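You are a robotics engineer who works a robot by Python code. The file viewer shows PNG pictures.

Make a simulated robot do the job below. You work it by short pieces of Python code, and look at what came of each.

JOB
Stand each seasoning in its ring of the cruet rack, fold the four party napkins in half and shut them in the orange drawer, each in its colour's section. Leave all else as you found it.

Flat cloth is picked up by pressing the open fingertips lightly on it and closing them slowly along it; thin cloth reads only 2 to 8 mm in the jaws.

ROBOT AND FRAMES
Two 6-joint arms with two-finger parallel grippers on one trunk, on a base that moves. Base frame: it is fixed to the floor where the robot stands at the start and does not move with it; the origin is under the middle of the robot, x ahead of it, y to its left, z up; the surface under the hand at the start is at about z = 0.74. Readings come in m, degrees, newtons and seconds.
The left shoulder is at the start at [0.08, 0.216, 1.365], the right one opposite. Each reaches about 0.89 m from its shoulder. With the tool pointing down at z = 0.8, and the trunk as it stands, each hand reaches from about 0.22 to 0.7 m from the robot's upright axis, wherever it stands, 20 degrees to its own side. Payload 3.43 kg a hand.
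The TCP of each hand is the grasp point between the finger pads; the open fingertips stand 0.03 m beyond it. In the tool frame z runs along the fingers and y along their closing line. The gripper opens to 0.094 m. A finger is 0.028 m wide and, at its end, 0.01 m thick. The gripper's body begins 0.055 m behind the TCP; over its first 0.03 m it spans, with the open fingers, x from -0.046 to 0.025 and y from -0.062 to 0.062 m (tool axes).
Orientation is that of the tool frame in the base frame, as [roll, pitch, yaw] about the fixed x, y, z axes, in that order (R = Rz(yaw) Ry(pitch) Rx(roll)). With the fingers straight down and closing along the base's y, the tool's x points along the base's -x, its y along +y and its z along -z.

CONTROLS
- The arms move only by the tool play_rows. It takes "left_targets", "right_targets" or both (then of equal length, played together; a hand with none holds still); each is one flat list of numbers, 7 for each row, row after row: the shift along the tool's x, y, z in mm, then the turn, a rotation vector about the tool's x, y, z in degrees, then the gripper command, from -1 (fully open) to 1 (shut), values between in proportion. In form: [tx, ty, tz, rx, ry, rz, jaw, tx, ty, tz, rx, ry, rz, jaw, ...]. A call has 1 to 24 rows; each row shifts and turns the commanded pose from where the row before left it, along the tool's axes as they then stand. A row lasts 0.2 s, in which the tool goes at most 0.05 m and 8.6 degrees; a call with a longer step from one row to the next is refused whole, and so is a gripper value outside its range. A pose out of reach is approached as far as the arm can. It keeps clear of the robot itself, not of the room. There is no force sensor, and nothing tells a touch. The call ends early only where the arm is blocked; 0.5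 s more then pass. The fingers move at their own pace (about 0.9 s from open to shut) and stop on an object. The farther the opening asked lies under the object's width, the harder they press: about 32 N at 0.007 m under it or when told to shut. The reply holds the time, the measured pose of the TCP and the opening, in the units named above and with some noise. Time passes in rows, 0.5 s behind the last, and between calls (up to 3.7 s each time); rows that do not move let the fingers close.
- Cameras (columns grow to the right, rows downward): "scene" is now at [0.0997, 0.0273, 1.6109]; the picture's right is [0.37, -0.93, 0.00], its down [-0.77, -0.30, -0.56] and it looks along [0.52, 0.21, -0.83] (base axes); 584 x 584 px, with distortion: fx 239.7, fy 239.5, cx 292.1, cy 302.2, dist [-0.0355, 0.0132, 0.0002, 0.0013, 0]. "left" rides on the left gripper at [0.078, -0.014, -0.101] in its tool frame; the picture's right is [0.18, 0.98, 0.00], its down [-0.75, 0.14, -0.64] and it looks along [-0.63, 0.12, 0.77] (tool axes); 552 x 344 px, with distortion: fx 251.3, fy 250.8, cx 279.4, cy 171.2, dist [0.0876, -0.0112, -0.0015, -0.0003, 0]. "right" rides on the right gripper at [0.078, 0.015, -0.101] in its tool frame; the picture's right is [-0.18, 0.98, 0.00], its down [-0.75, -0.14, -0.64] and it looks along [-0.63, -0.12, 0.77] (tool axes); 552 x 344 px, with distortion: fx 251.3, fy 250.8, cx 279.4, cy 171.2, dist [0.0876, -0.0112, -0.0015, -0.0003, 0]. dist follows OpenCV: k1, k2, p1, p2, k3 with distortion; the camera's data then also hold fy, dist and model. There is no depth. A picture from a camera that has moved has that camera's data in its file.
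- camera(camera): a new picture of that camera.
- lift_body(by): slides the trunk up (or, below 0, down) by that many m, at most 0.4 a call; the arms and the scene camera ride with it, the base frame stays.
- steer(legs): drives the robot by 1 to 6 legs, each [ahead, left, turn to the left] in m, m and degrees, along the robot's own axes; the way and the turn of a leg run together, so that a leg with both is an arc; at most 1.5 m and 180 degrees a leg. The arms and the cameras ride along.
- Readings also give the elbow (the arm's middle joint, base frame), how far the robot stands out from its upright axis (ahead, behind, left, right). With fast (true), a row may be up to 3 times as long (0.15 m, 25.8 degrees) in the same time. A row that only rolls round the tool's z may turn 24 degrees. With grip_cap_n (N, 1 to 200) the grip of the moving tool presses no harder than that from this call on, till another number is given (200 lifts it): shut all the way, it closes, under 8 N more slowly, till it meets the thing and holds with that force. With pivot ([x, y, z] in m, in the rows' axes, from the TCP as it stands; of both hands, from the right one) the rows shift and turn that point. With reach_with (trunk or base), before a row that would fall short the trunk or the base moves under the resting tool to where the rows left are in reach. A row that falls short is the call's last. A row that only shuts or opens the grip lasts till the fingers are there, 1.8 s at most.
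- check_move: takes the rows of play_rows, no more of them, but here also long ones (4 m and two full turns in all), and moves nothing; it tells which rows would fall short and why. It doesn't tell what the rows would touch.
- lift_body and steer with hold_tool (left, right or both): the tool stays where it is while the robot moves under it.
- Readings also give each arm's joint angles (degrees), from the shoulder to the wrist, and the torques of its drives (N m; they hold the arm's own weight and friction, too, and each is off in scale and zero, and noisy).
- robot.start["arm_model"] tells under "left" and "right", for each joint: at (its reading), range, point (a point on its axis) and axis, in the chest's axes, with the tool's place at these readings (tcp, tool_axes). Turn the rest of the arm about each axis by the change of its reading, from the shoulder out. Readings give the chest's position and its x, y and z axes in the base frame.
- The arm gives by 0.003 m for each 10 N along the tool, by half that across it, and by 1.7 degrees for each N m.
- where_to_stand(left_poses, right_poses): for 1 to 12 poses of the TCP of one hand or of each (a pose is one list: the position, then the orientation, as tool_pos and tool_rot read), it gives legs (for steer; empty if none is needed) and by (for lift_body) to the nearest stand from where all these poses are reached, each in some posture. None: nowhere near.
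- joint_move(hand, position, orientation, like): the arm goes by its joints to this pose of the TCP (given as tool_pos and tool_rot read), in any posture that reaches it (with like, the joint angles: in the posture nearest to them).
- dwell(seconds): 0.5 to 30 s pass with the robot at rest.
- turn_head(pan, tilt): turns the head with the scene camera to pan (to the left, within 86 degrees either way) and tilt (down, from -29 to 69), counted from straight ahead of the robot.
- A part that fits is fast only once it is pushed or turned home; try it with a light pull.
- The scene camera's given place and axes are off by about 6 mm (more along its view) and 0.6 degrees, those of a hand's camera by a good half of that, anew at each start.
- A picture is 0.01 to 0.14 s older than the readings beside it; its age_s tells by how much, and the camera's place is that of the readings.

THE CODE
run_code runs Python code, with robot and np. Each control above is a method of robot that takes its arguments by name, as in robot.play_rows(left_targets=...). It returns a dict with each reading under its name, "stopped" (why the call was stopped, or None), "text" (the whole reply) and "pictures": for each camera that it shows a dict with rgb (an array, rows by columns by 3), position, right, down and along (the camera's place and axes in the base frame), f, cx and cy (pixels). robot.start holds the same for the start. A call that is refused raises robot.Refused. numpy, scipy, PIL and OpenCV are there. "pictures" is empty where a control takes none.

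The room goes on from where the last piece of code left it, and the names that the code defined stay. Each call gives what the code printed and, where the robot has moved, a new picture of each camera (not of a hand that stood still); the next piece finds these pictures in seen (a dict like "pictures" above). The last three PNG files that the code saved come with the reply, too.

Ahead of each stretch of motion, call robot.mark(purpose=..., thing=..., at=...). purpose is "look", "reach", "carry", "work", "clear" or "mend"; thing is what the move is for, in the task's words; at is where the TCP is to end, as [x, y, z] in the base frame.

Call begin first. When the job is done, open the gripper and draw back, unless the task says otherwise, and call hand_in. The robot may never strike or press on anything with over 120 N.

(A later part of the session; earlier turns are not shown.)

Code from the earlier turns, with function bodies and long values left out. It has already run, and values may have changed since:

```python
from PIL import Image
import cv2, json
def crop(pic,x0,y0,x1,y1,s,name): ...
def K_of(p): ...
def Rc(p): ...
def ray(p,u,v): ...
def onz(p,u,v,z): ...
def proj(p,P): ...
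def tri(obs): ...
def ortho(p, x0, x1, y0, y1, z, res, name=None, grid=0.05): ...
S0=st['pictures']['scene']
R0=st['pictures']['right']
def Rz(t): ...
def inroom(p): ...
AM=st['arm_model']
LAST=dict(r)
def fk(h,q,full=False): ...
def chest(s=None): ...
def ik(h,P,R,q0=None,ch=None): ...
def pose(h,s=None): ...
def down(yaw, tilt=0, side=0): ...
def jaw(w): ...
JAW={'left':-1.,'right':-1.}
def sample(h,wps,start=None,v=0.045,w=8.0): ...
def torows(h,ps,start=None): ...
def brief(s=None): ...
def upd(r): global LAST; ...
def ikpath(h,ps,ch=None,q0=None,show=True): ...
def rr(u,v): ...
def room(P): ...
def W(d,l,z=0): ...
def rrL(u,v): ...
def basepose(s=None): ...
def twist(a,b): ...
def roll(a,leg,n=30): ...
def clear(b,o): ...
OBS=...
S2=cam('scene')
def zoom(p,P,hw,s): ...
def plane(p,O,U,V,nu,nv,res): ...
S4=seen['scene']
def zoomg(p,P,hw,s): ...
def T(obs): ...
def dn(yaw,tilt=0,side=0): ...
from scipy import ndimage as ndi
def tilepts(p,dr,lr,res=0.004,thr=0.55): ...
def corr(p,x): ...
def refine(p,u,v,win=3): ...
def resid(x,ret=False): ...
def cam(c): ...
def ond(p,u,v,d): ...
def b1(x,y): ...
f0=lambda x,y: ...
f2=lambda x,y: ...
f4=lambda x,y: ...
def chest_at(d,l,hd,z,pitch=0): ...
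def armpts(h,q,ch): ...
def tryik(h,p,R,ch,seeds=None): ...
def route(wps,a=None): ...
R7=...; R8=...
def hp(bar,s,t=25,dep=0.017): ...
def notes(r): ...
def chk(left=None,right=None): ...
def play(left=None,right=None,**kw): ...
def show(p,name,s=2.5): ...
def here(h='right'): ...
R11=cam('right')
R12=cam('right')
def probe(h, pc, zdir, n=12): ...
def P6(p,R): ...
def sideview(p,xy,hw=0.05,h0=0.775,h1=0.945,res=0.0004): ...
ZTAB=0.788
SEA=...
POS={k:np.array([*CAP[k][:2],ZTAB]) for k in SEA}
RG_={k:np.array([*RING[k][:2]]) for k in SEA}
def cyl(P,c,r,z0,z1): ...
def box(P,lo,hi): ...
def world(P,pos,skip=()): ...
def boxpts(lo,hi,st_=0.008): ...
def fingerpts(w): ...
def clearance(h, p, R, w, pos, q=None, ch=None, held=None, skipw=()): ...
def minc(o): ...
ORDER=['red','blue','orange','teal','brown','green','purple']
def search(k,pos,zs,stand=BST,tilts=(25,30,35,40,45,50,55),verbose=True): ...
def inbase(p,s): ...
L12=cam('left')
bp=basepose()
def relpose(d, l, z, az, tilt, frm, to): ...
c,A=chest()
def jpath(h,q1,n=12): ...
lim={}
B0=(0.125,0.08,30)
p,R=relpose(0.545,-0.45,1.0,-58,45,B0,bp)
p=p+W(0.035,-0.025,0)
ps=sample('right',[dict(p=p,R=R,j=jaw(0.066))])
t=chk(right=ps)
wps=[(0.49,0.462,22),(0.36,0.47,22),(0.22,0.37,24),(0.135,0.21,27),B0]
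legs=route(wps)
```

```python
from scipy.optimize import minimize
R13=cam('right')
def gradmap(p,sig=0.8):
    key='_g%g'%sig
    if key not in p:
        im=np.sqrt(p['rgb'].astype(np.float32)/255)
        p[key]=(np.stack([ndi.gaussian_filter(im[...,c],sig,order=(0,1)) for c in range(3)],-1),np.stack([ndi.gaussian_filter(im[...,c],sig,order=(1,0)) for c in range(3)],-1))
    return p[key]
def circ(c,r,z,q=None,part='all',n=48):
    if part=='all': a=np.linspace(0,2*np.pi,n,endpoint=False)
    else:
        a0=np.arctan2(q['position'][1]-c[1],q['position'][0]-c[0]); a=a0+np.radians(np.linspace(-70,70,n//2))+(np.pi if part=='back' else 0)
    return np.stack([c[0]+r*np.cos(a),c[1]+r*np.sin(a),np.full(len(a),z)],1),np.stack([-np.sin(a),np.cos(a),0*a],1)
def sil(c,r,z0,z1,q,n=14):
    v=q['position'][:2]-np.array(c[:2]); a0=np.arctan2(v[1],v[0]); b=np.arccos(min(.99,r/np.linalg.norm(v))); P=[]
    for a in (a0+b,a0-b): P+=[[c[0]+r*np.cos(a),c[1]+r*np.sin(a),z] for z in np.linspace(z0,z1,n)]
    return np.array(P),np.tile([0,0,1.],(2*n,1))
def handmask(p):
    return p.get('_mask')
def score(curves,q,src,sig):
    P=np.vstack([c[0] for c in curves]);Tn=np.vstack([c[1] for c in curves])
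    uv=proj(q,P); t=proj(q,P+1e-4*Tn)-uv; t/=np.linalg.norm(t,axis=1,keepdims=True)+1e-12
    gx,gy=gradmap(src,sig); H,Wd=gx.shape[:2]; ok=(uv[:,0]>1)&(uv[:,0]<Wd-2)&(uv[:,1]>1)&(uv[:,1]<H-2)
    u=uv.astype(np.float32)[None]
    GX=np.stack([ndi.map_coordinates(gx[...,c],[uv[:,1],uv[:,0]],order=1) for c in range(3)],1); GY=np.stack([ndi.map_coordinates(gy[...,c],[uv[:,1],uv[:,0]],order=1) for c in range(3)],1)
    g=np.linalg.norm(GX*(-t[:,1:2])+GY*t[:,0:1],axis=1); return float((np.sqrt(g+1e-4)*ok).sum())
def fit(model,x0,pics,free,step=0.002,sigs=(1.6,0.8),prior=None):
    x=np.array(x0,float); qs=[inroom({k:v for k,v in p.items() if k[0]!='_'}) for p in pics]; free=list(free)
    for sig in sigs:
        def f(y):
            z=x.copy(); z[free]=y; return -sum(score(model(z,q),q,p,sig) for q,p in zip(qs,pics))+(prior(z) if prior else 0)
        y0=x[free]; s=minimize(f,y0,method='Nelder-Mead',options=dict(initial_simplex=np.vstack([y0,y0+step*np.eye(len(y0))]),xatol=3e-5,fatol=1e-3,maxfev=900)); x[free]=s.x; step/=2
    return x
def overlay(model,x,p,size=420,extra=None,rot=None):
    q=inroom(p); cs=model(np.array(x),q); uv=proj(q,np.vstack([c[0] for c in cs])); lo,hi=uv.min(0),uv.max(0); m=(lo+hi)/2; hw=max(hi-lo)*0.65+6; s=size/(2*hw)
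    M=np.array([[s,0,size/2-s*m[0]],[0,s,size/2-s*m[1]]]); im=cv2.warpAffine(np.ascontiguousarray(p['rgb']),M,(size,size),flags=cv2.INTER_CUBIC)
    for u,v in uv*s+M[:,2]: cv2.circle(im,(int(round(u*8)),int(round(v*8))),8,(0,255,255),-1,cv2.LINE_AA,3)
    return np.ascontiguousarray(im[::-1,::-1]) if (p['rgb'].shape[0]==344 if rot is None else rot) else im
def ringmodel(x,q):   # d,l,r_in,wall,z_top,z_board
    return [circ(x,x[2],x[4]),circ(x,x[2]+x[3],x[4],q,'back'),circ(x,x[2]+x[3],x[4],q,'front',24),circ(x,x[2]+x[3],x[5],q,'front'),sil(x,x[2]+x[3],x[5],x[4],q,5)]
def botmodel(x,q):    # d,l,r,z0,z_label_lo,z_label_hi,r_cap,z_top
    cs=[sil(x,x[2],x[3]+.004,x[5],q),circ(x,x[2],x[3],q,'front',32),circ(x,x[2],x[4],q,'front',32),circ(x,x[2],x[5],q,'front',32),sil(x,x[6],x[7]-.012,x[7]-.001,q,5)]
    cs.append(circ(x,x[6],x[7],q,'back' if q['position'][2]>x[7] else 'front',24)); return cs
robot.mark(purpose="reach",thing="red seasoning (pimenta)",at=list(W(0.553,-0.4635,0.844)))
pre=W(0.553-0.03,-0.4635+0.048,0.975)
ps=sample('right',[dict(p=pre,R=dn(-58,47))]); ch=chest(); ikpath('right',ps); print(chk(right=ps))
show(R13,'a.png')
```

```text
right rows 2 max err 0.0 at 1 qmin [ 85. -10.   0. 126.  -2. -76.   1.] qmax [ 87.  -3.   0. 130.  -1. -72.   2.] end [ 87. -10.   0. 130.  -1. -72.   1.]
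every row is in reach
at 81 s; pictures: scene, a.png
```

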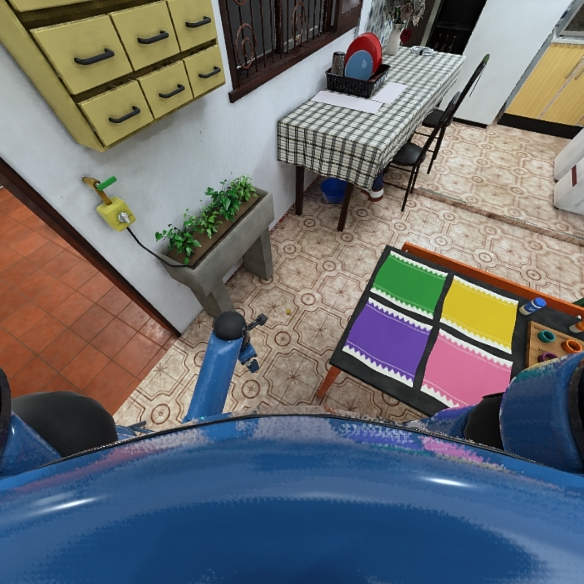

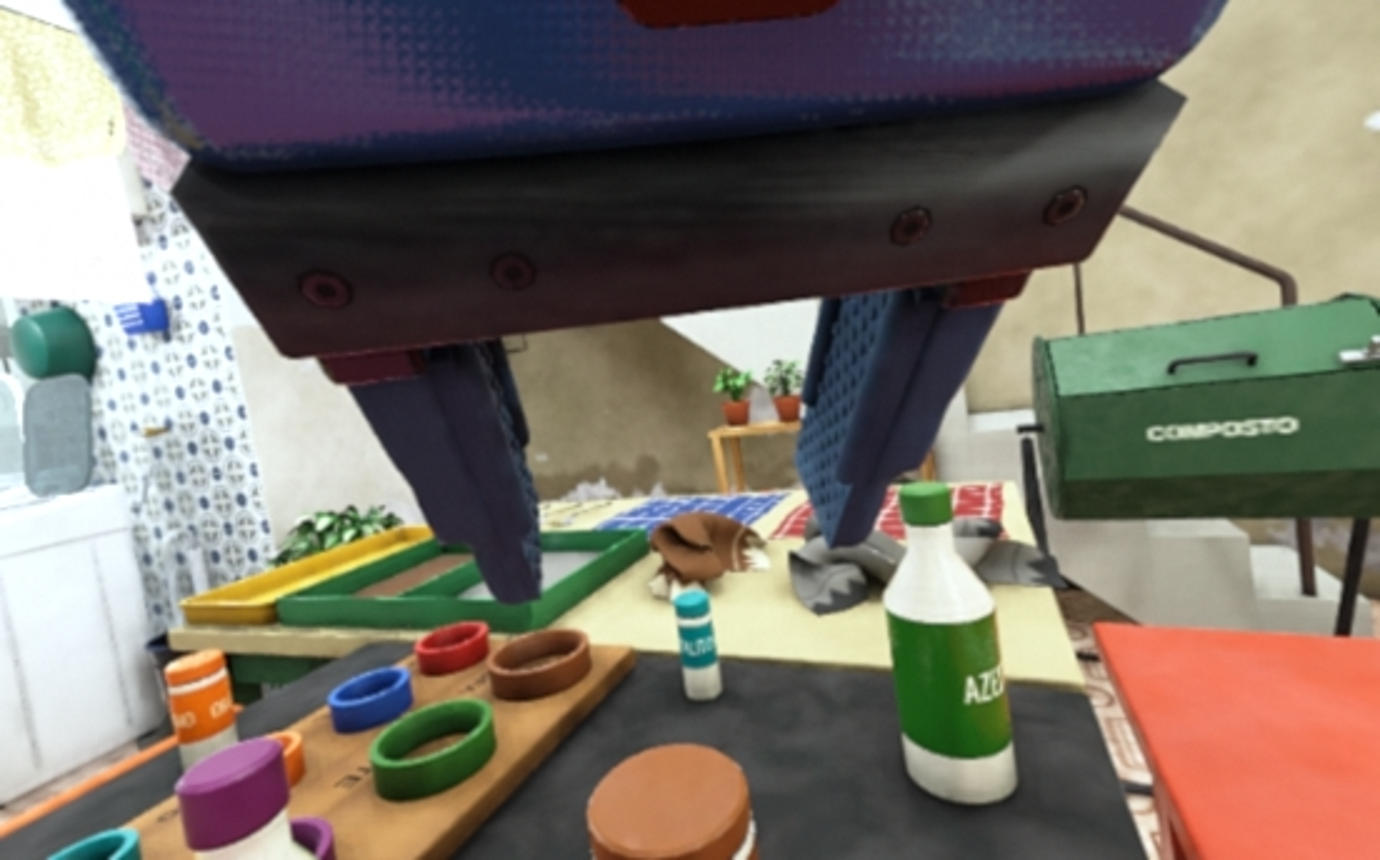

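```python
upd(robot.lift_body(by=-0.075)); here(); R14=cam('right'); show(R14,'a.png')
xr=fit(botmodel,[0.553,-0.4635,0.020,0.788,0.811,0.854,0.010,0.897],[R8,R12,R7,S0,S2],range(8)); print('red far views',xr.round(4))
xr2=fit(botmodel,xr,[R8,R12,R14],range(8),step=0.001); print('red',xr2.round(4))
Image.fromarray(np.hstack([overlay(botmodel,xr2,p) for p in (R8,R12,R14)])).save('b.png')
```

```text
right room [ 0.5719 -0.4672  0.9249] z-axis [ 0.38 -0.61 -0.7 ] y-axis [0.85 0.52 0.01] w 0.0656 q [84.8, 3.4, 0.0, 120.7, -2.3, -78.6, 3.1] elbow [ 0.332 -0.112  0.919] t 82.4
red far views [ 0.5524 -0.4638  0.0196  0.7916  0.8131  0.8529  0.0097  0.8956]
red [ 0.551  -0.4647  0.0194  0.7916  0.813   0.8537  0.0098  0.8946]
at 82 s; pictures: scene, right, left, a.png, b.png
```

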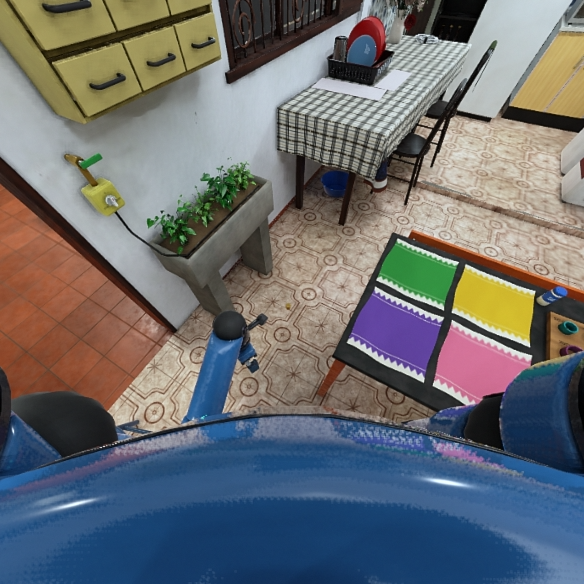

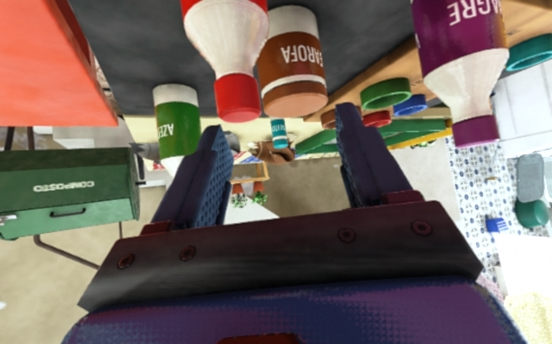

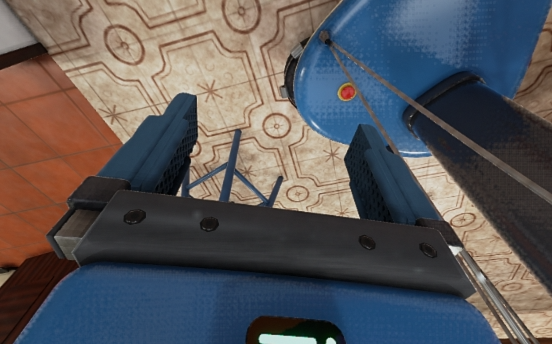

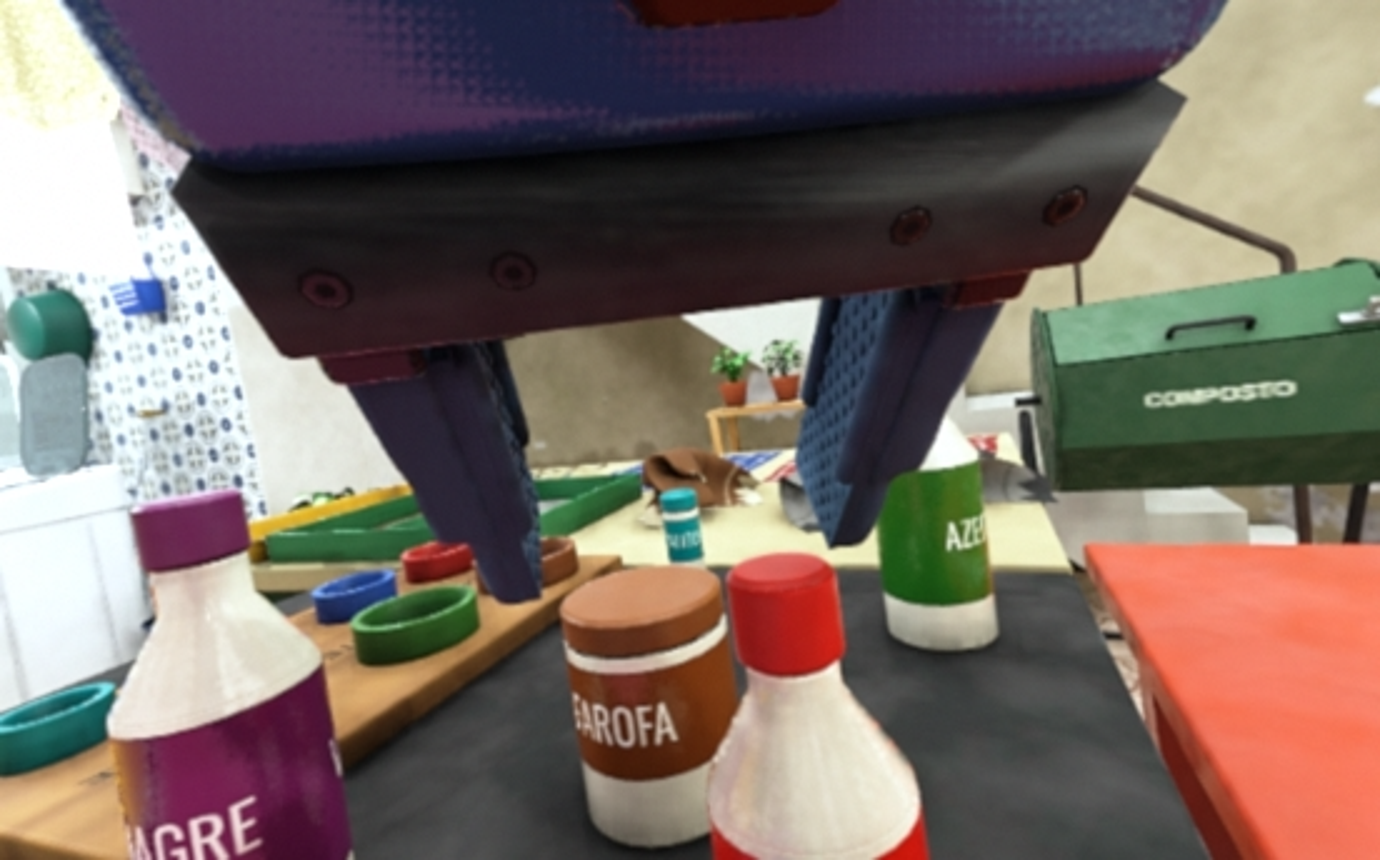

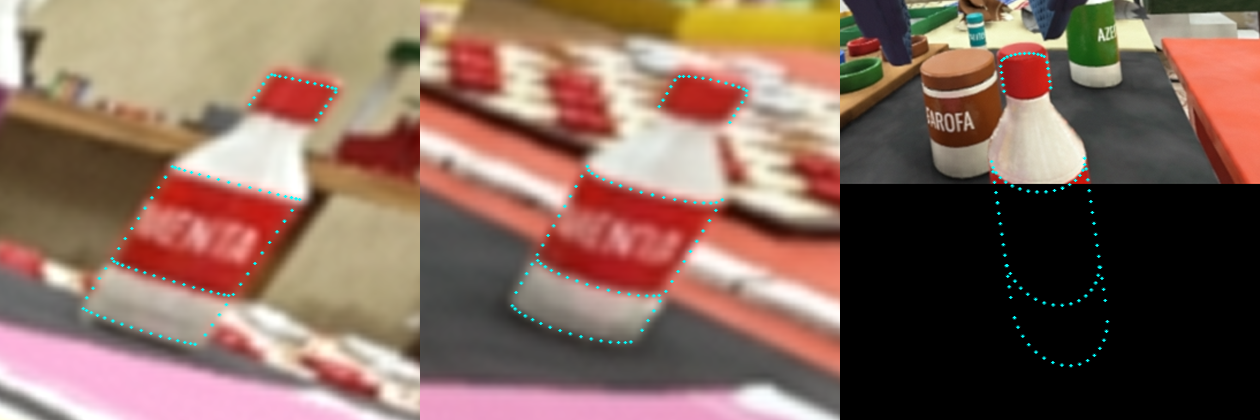

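```python
def showz(p,name): show(p,name,2.0)
POS['red'][:2]=[0.5515,-0.4643]
g=np.array([*POS['red'][:2],0.847]); Rg=dn(-58,47)
ps=sample('right',[dict(p=W(g[0]-.002,g[1]+.003,0.89),R=Rg,v=0.04),dict(p=W(*g),v=0.025)]); Q,E=ikpath('right',ps); t=chk(right=ps); print(t)
print(clearance('right',g,Rg,0.066,POS,Q[-1],held='red'))
if 'short' not in t:
    r=play(right=ps); here(); R15=cam('right'); showz(R15,'a.png')
    def botlow(x,q): return [sil(x,x[2],x[3]+.004,x[3]+0.03,q),circ(x,x[2],x[3],q,'front',32),circ(x,x[2],x[4],q,'front',32)]
    x=fit(botlow,xr,[R15,R8,R12],[0,1,2,3,4],step=0.001); print(x.round(4))
    Image.fromarray(np.hstack([overlay(botmodel,x,p) for p in (R15,R14)])).save('b.png')
```

```text
right rows 4 max err 0.0 at 2 qmin [ 86.  -4.   0. 113.  -1. -75.   0.] qmax [ 87.   0.   0. 120.  -0. -62.   2.] end [ 87.  -4.   0. 113.  -0. -62.   0.]
every row is in reach
{'fing:table': 0.028, 'body:red': 0.015}
right room [ 0.5548 -0.4641  0.8444] z-axis [ 0.38 -0.62 -0.68] y-axis [ 0.85  0.53 -0.  ] w 0.0656 q [86.8, -3.6, 0.0, 112.6, -1.0, -62.0, 1.1] elbow [ 0.307 -0.076  0.914] t 84.3
[ 0.553  -0.4637  0.0196  0.7936  0.8149  0.8529  0.0097  0.8956]
at 84 s; pictures: scene, right, a.png, b.png
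```

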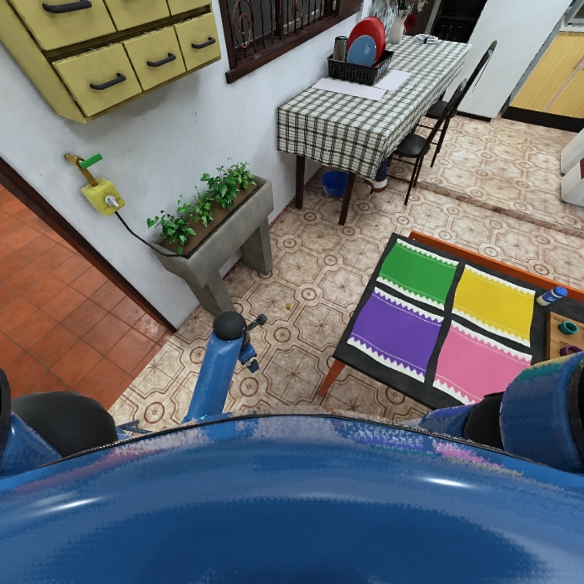

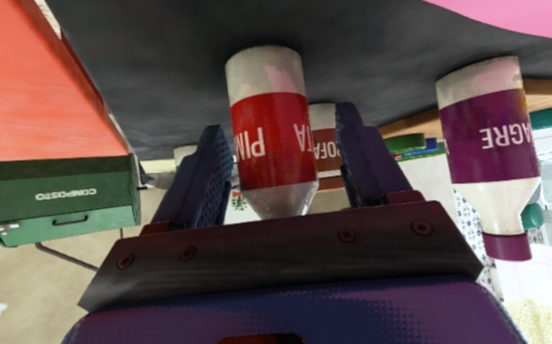

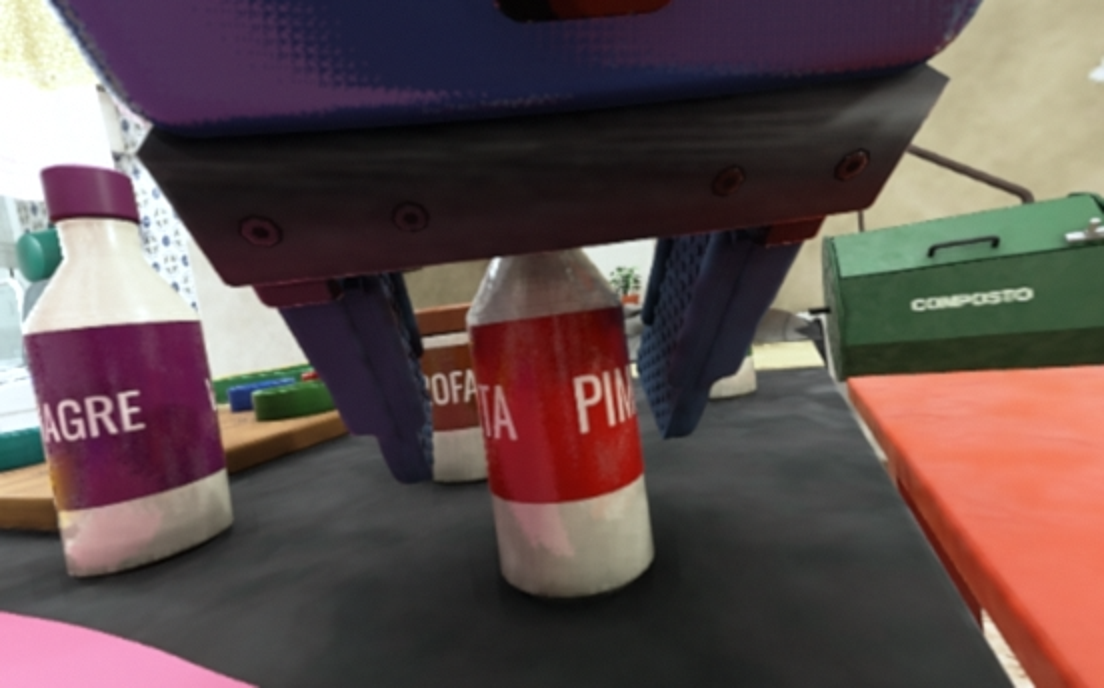

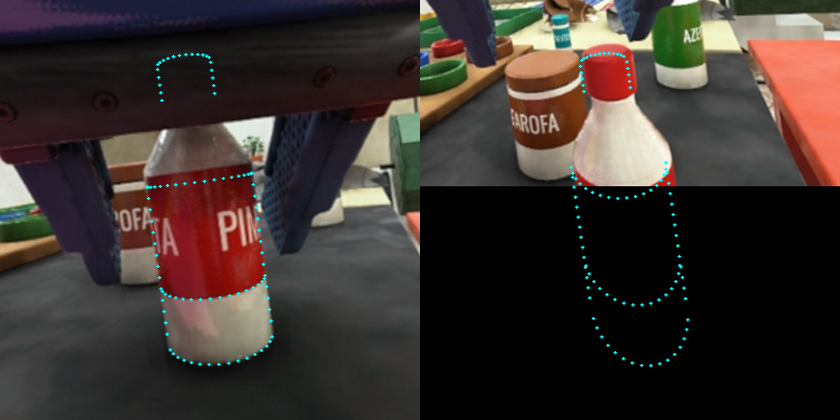

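```python
p,R=pose('right')
r=play(right=[(p,R,1.0)],grip_cap_n=25); here(); R16=cam('right')
x=fit(botlow,x,[R16],[0,1,3,4],step=0.001); print(x.round(4))
p,R=pose('right'); print('bottle axis in tool',(R.T@(W(x[0],x[1],p[2])-p)).round(4))
x2=fit(botlow,x,[R16],[0,1,2,3,4],step=0.001); print(x2.round(4))
Image.fromarray(overlay(botmodel,x,R16,700)).save('b.png')
```

```text
right room [ 0.5546 -0.4645  0.8442] z-axis [ 0.39 -0.62 -0.68] y-axis [0.85 0.53 0.  ] w 0.043 q [87.0, -3.6, 0.0, 112.6, -0.5, -61.9, 1.0] elbow [ 0.307 -0.076  0.914] t 85.4
[ 0.5532 -0.4615  0.0196  0.7948  0.8158  0.8529  0.0097  0.8956]
bottle axis in tool [ 0.0023  0.0005 -0.0024]
[ 0.5532 -0.4613  0.0196  0.7949  0.8158  0.8529  0.0097  0.8956]
at 85 s; pictures: scene, right, b.png
```

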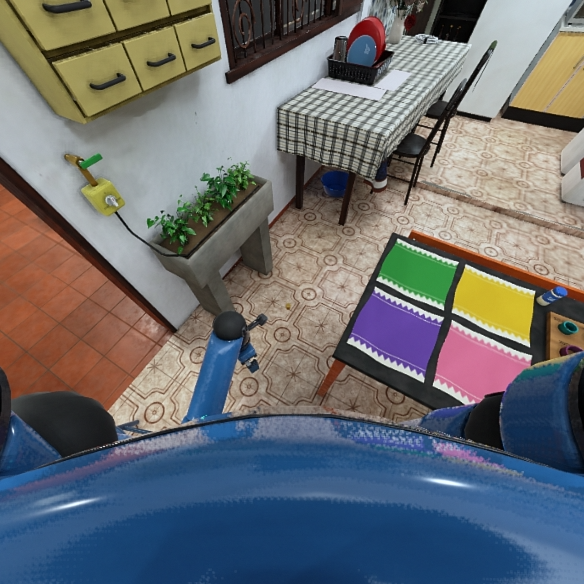

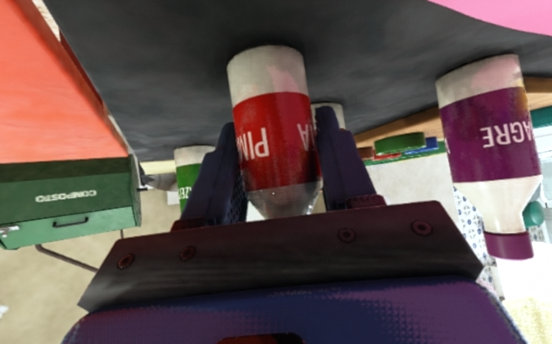

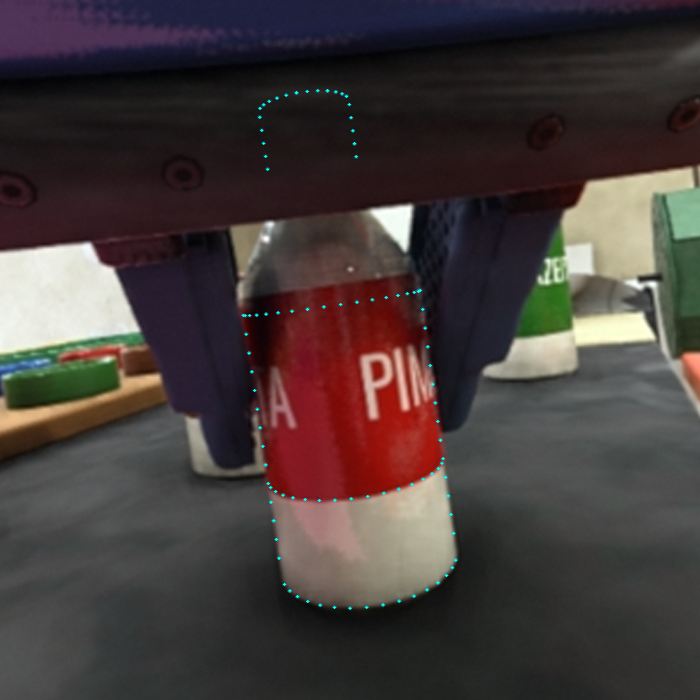

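```python
def toolcam(h='right'):
    p=dict(R16 if h=='right' else L12); return p
p,R=pose('right')
def intool(pic,p,R):
    q={k:v for k,v in pic.items() if k[0]!='_'}; q['position']=R.T@(pic['position']-p)
    for k in ('right','down','along'): q[k]=R.T@pic[k]
    return q
TC=intool(R16,p,R); print(TC['position'])
ims=[]
for pic,w in ((R0,0.0942),(R15,0.0656),(R16,0.043),(R11,0.010)):
    im=cv2.resize((255*(pic['rgb']/255.)**0.6).astype(np.uint8)[80:230,170:400],None,fx=3,fy=3,interpolation=cv2.INTER_CUBIC)
    for s in (1,-1):
        P=[[0.014,s*w/2,-0.05],[0.014,s*w/2,0.03],[-0.014,s*w/2,0.03],[-0.014,s*w/2,-0.05]]
        uv=(proj(TC,P)-[170,80]+.5)*3-.5; cv2.polylines(im,[np.round(uv*8).astype(np.int32)],False,(0,255,255),1,cv2.LINE_AA,3)
    ims.append(im)
Image.fromarray(np.vstack([np.hstack(ims[:2]),np.hstack(ims[2:])])).save('a.png')
```

```text
[ 0.07955909  0.01552618 -0.10411768]
at 85 s; pictures: a.png
```

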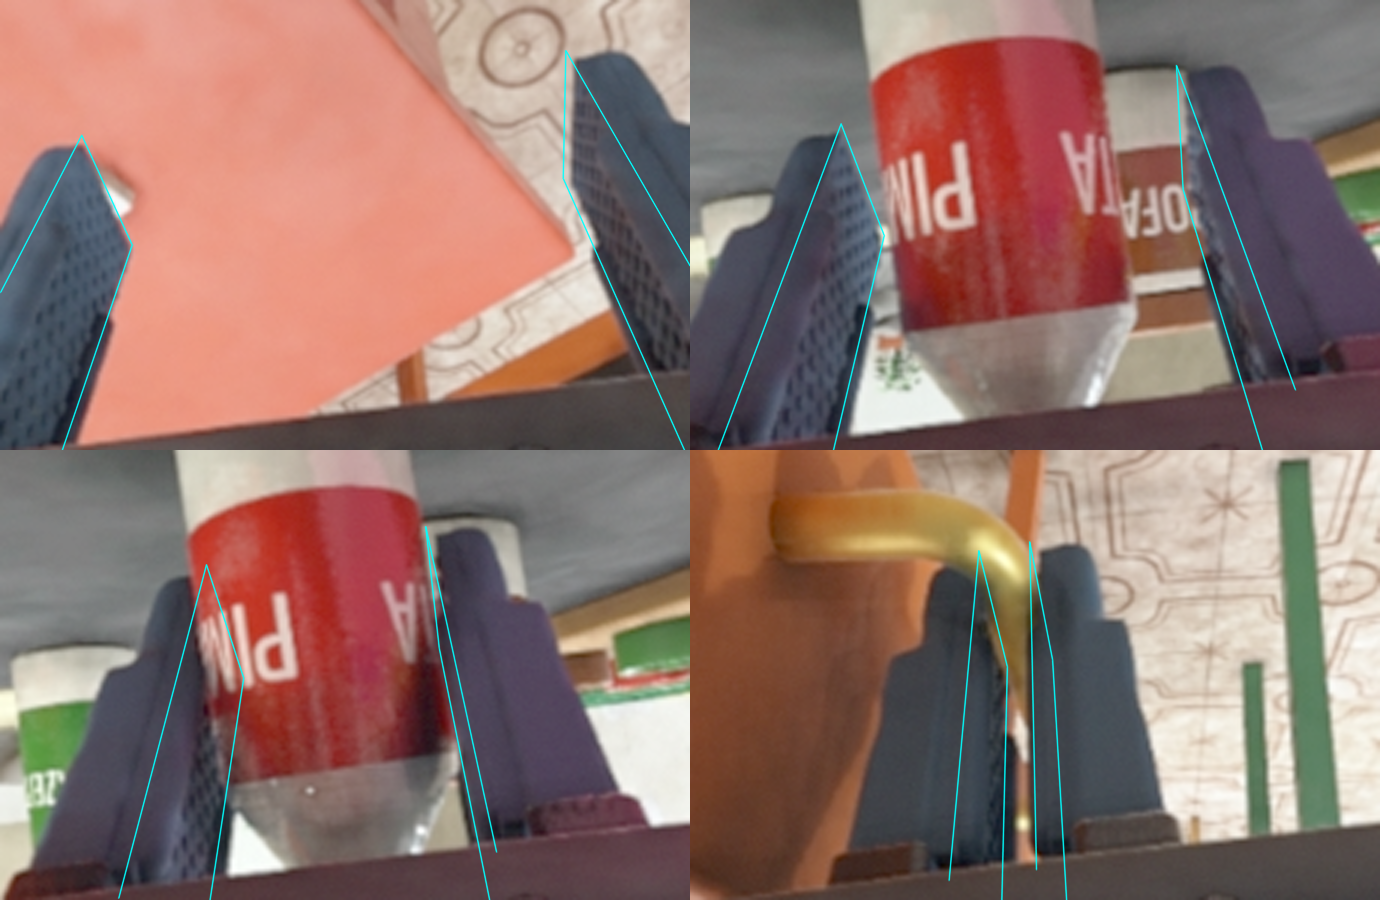

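```python
p,R=pose('right'); HOLD=dict(off=R.T@(W(0.553,-0.463,p[2])-p),up=R.T@np.array([0,0,1.]),hz=p[2]-ZTAB,z=p[2])
robot.mark(purpose="carry",thing="red seasoning (pimenta)",at=list(W(0.915,-0.7235,0.86)))
ps=sample('right',[dict(p=p+[0,0,0.02],n=1),dict(p=p+W(0.035,-0.04,0.14),v=0.045)]); ikpath('right',ps)
r=play(right=ps); here()
legs=route([(0.192,-0.021,38)])
if LAST['right_gripper_width']>0.03:
    t0=LAST['t']; r=upd(robot.steer(legs=legs)); print(notes(r),r['stopped'],basepose(),LAST['t']-t0,room(LAST['chest position'])); here()
    R17=cam('right'); showz(R17,'a.png')
```

```text
right rows 4 max err 0.0 at 0 qmin [ 86.  -3.   0. 115.  -1. -85.   1.] qmax [ 87.  13.   0. 119.  -0. -65.   2.] end [ 86.  13.   0. 119.  -1. -85.   2.]
right room [ 0.592  -0.5028  0.9853] z-axis [ 0.39 -0.62 -0.68] y-axis [0.85 0.53 0.  ] w 0.0429 q [85.4, 13.5, 0.0, 119.3, -1.7, -85.8, 2.0] elbow [ 0.366 -0.162  0.936] t 86.7
{'legN': 0.072, 'legN2': 0.104, 'red': 0.032, 'legN3': 0.048, 'red2': 0.041, 'red3': 0.078} nut centre 0.838
[] None [ 1.925e-01 -2.320e-02  3.810e+01] 1.8999999999999915 [ 0.1922 -0.0248  1.2804]
right room [ 0.7415 -0.5359  0.9843] z-axis [ 0.47 -0.55 -0.68] y-axis [0.76 0.65 0.  ] w 0.0429 q [85.4, 13.4, 0.0, 119.2, -1.6, -85.6, 2.0] elbow [ 0.469 -0.232  0.937] t 88.6
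at 89 s; pictures: scene, right, left, a.png
```

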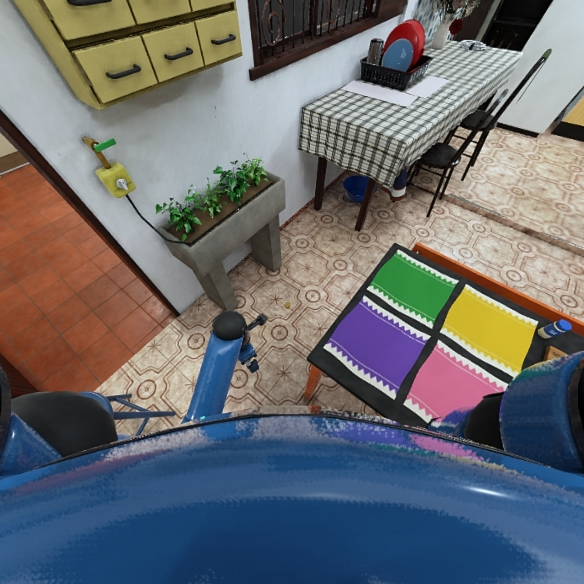

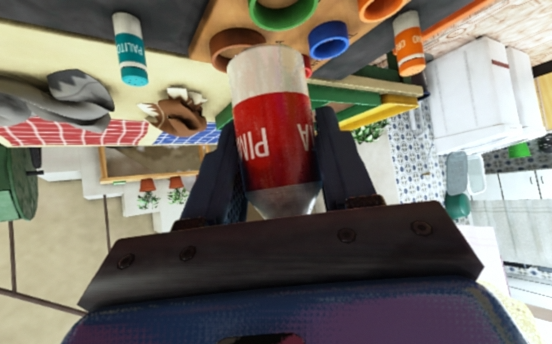

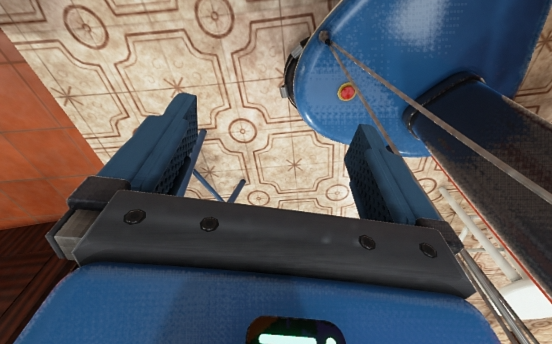

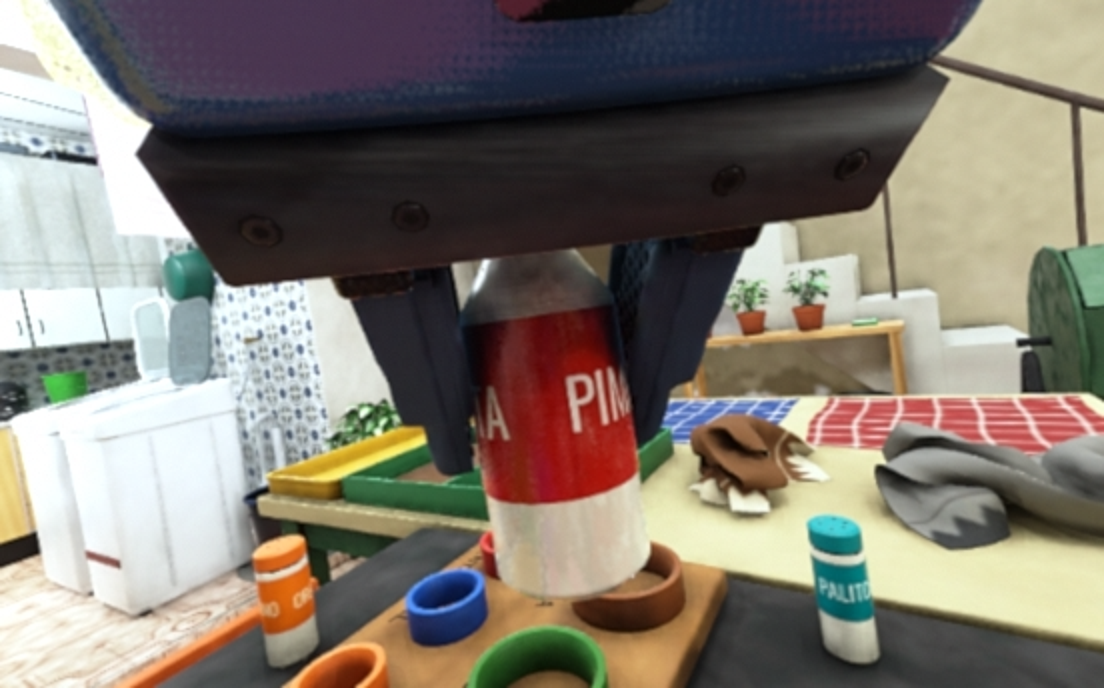

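```python
RX={}
vis=dict(red=[R13,R7,S0,S2],blue=[R13,R17,R14,S4,S0],orange=[R17,S4,S0,S2,R12],teal=[R12,S4,S0,S2,R14],purple=[R12,R7,S4,S2],green=[R13,R14,R12,S2,R17],brown=[R13,S0,S2,R12])
ims=[]
for k in ORDER:
    x=fit(ringmodel,[*RG_[k],SEA[k]['r']+0.004,0.004,0.824,0.804],vis[k],range(6)); RX[k]=x; print(k,x.round(4)); ims.append(np.vstack([overlay(ringmodel,x,p,200) for p in vis[k][:3]]))
Image.fromarray(np.hstack(ims)).save('a.png')
BX={}
vis=dict(blue=[R7,S4,S0,S2],orange=[R7,R17,R13,S4],teal=[R17,R13,R12,S0],brown=[R14,R13,S0,S2],green=[R13,R14,R12,R7],purple=[R15,R14,R12,R8]); ims=[]
for k in vis:
    s=SEA[k]; x=fit(botmodel,[*POS[k][:2],s['r'],0.792,0.813,0.788+s['hb']-(0.003 if s['h']>s['hb'] else 0.016),s['rc'],0.788+s['h']],vis[k],range(8)); BX[k]=x; print(k,x.round(4)); ims.append(np.vstack([overlay(botmodel,x,p,230) for p in vis[k][:3]]))
Image.fromarray(np.hstack(ims)).save('b.png')
```

```text
red [ 0.9121 -0.719   0.0232  0.0012  0.827   0.8092]
blue [ 9.159e-01 -6.468e-01  1.870e-02  9.000e-04  8.286e-01  8.062e-01]
orange [ 0.9146 -0.5714  0.0146  0.      0.8277  0.801 ]
teal [ 9.150e-01 -4.960e-01  1.300e-02  7.000e-04  8.281e-01  8.058e-01]
brown [ 8.137e-01 -7.026e-01  3.280e-02  8.000e-04  8.288e-01  8.109e-01]
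green [ 8.205e-01 -6.114e-01  3.080e-02  2.000e-04  8.253e-01  8.063e-01]
purple [ 8.198e-01 -5.096e-01  2.740e-02  7.000e-04  8.240e-01  8.063e-01]
blue [ 1.0173 -0.4409  0.0184  0.7925  0.8136  0.8449  0.0173  0.8616]
orange [ 1.022  -0.6057  0.0153  0.7932  0.8147  0.8474  0.015   0.8648]
teal [ 0.7025 -0.7336  0.0118  0.7934  0.8152  0.8429  0.0115  0.8598]
brown [ 0.625  -0.5355  0.0278  0.7967  0.8177  0.8505  0.0277  0.8693]
green [ 0.5412 -0.6867  0.0241  0.7911  0.8131  0.878   0.0111  0.9339]
purple [ 0.712  -0.4534  0.0223  0.7937  0.8149  0.8708  0.011   0.9234]
at 89 s; pictures: a.png, b.png
```

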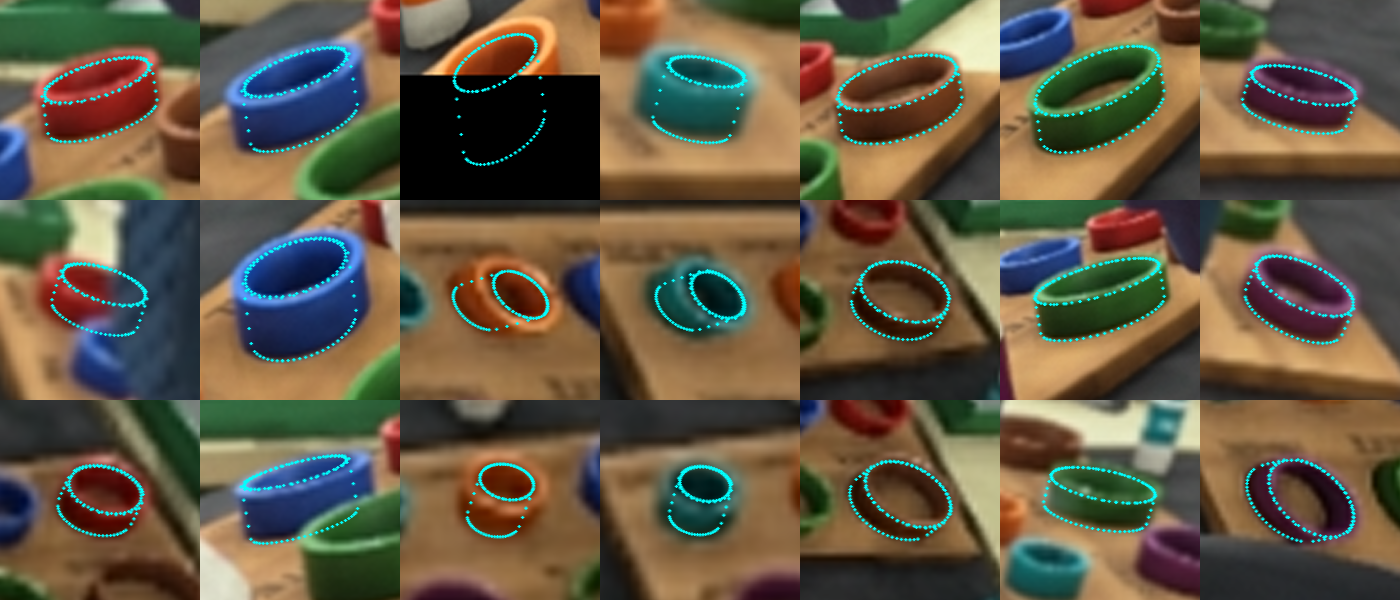

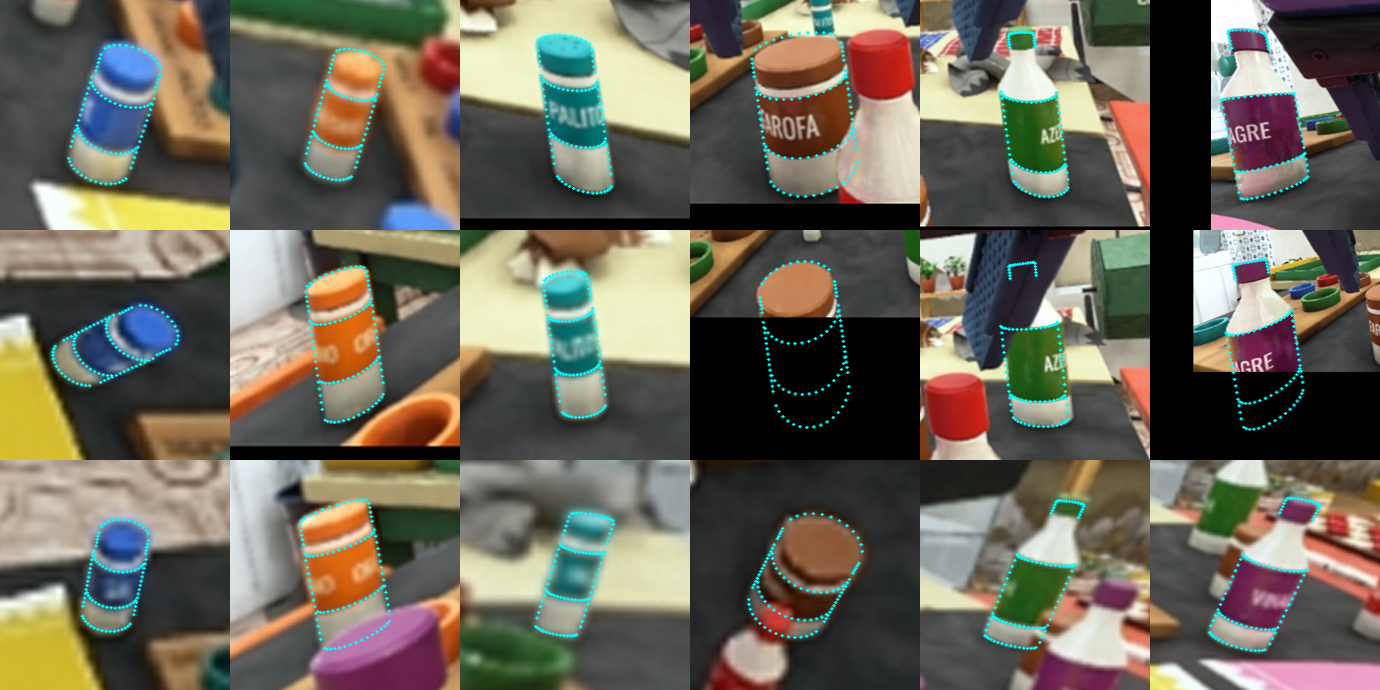

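```python
vis=dict(red=[R13,R14,S0,S2],blue=[R13,R17,R14,S4,S0],orange=[R17,S4,S0,S2,R12],teal=[R12,S4,S0,S2,R14],purple=[R12,R7,S4,S2],green=[R13,R14,R12,S2,R17],brown=[R13,S0,S2,R12])
def ringmodel(x,q):   # d,l,r_in,wall,z_top,z_board
    return [circ(x,x[2],x[4],q,'front',36),circ(x,x[2],x[4],q,'back',24),circ(x,x[2]+x[3],x[4],q,'back'),circ(x,x[2]+x[3],x[5],q,'front'),sil(x,x[2]+x[3],x[5]+.002,x[4]-.002,q,10)]
ims=[]
x=fit(ringmodel,[0.9159,-0.6468,0.0195,0.005,0.8285,0.806],[R13,R17,R14],range(6),step=0.001,sigs=(1,0.7)); print('blue alone',x.round(4))
for k in ORDER:
    x=fit(ringmodel,[*RG_[k],SEA[k]['r']+0.002,0.005,0.828,0.806],vis[k],range(3),step=0.001,sigs=(1,0.7)); RX[k]=x; print(k,x.round(4)); ims.append(np.vstack([overlay(ringmodel,x,p,200) for p in vis[k][:3]]))
Image.fromarray(np.hstack(ims)).save('a.png')
```

```text
blue alone [ 0.9171 -0.6488  0.0193  0.0055  0.8281  0.8084]
red [ 0.9145 -0.722   0.0186  0.005   0.828   0.806 ]
blue [ 0.9153 -0.6479  0.017   0.005   0.828   0.806 ]
orange [ 0.9143 -0.5688  0.0126  0.005   0.828   0.806 ]
teal [ 0.9148 -0.4955  0.011   0.005   0.828   0.806 ]
brown [ 0.8178 -0.7067  0.0269  0.005   0.828   0.806 ]
green [ 0.8189 -0.6097  0.0251  0.005   0.828   0.806 ]
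purple [ 0.8198 -0.5084  0.0223  0.005   0.828   0.806 ]
at 89 s; pictures: a.png
```

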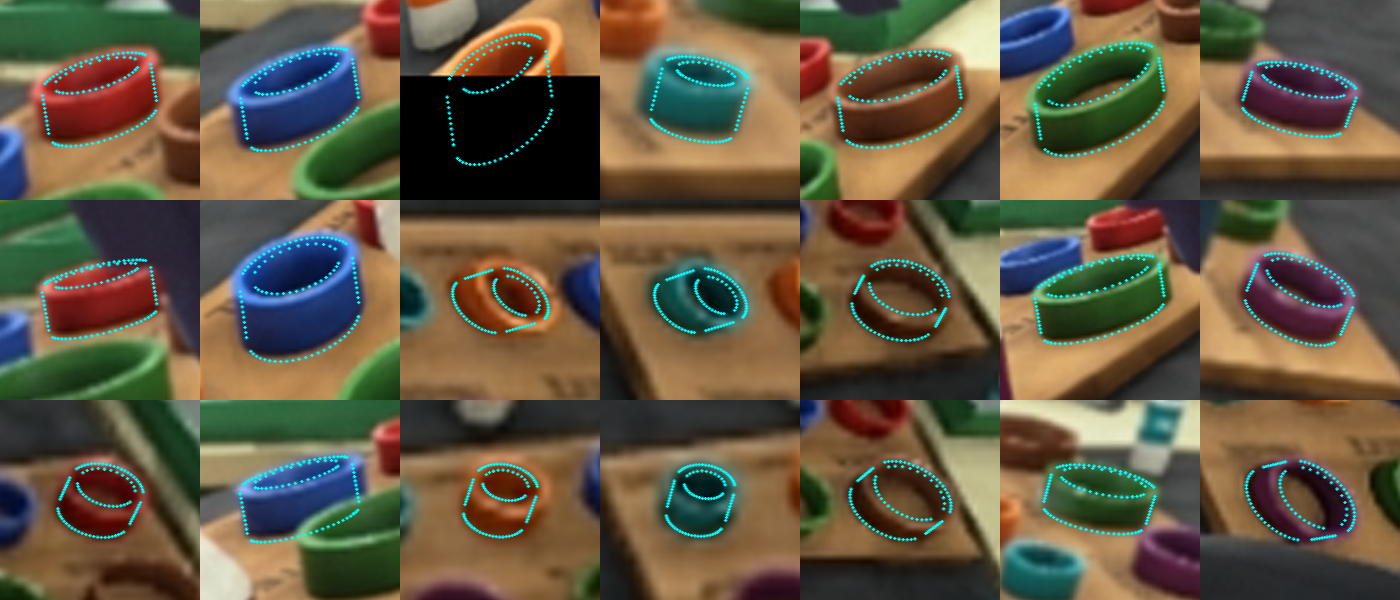

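```python
ZTAB=0.791; ZB=0.807; ZR=0.828
for k in BX:
    if k!='brown': POS[k][:2]=BX[k][:2]
for k in POS: POS[k][2]=ZTAB
for k,v in dict(red=(0.9155,-0.7235),blue=(0.916,-0.648),orange=(0.9155,-0.572),teal=(0.9155,-0.4955),brown=(0.8188,-0.7085),green=(0.819,-0.610),purple=(0.8195,-0.509)).items(): RG_[k][:]=v
def placeR(az):  # tool orientation that keeps the held thing upright, heading az (room)
    R0_=HOLD['R']; z=room(R0_[:,2]); return Rz(np.radians(az)-np.arctan2(z[1],z[0]))@R0_
HOLD['R']=pose('right')[1]; 
c,A=chest()
for az in (-36,-42,-48):
    for zs in (1.19,1.17):
        R=placeR(az); ch=(np.array([c[0],c[1],zs]),A); g=room(W(*RG_['red'],0.860)-R@HOLD['off']); q,e=ik('right',W(*g),R,ch=ch)
        print(az,zs,round(e,1),q.round(),clearance('right',g,R,0.055,{**POS,'red':np.array([*RG_['red'],ZB])},q,ch,held='red'))
```

```text
-36 1.19 13.2 [ 88.  50.   0.  48.  12. -51. -17.] {'fing:ring_red': 0.002, 'fing:ring_blue': 0.025, 'fing:board': 0.022, 'body:red': 0.009, 'cam:ring_green': 0.023}
-36 1.17 8.4 [ 88.  52.   0.  48.  12. -54. -16.] {'fing:ring_red': 0.002, 'fing:ring_blue': 0.025, 'fing:board': 0.022, 'body:red': 0.009, 'cam:ring_green': 0.023, 'fore:purple': 0.029}
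-42 1.19 11.1 [ 87.  50.   0.  48.   6. -51.  -8.] {'fing:ring_red': 0.002, 'fing:ring_blue': 0.028, 'fing:board': 0.022, 'body:red': 0.009, 'cam:ring_green': 0.023}
-42 1.17 6.1 [ 87.  52.   0.  48.   6. -53.  -8.] {'fing:ring_red': 0.002, 'fing:ring_blue': 0.028, 'fing:board': 0.022, 'body:red': 0.009, 'cam:ring_green': 0.023, 'fore:purple': 0.025}
-48 1.19 10.4 [ 86.  50.   0.  48.  -0. -50.   1.] {'fing:ring_red': 0.002, 'fing:board': 0.022, 'body:red': 0.009, 'cam:ring_green': 0.023, 'fore:purple': 0.027}
-48 1.17 5.5 [ 86.  52.   0.  48.  -0. -53.   1.] {'fing:ring_red': 0.002, 'fing:board': 0.022, 'body:red': 0.009, 'cam:ring_green': 0.023, 'fore:purple': 0.021}
at 89 s; pictures: none, as the robot has not moved
```

```python
zs=1.13; ch=(np.array([c[0],c[1],zs]),A); R=placeR(-44); g=room(W(*RG_['red'],0.860)-R@HOLD['off']); q,e=ik('right',W(*g),R,ch=ch)
print(round(e,1),q.round(1),clearance('right',g,R,0.055,{**POS,'red':np.array([*RG_['red'],ZB])},q,ch,held='red'))
dz=LAST['chest position'][2]-zs
ps=sample('right',[dict(p=W(g[0],g[1],0.892+dz),R=R)]); ikpath('right',ps); t=chk(right=ps); print(t)
if e<0.5 and 'short' not in t:
    r=play(right=ps); here(); R18=cam('right')
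    upd(robot.lift_body(by=-dz)); here(); print(LAST['chest position']); R19=cam('right'); show(R19,'a.png')
```

```text
0.0 [ 86.6  55.4   0.   49.7   3.8 -58.2  -4.7] {'fing:ring_red': 0.002, 'fing:ring_blue': 0.029, 'fing:board': 0.022, 'body:red': 0.009, 'cam:ring_green': 0.023, 'fore:purple': 0.01}
right rows 6 max err 0.0 at 4 qmin [ 86.  20.   0.  53.  -1. -85.  -4.] qmax [ 87.  57.   0. 112.   4. -63.   1.] end [ 87.  57.   0.  53.   4. -63.  -4.]
every row is in reach
right room [ 0.9165 -0.7241  1.0405] z-axis [ 0.52 -0.51 -0.68] y-axis [0.7  0.72 0.  ] w 0.0429 q [86.5, 57.0, 0.0, 52.0, 3.5, -62.2, -4.4] elbow [ 0.599 -0.387  1.111] t 90.3
right room [ 0.9175 -0.7254  0.8919] z-axis [ 0.52 -0.51 -0.68] y-axis [0.7  0.72 0.  ] w 0.0429 q [86.5, 57.1, 0.0, 51.8, 3.5, -62.1, -4.3] elbow [ 0.602 -0.39   0.963] t 92.7
[0.1771, 0.077, 1.1295]
at 93 s; pictures: scene, right, left, a.png
```

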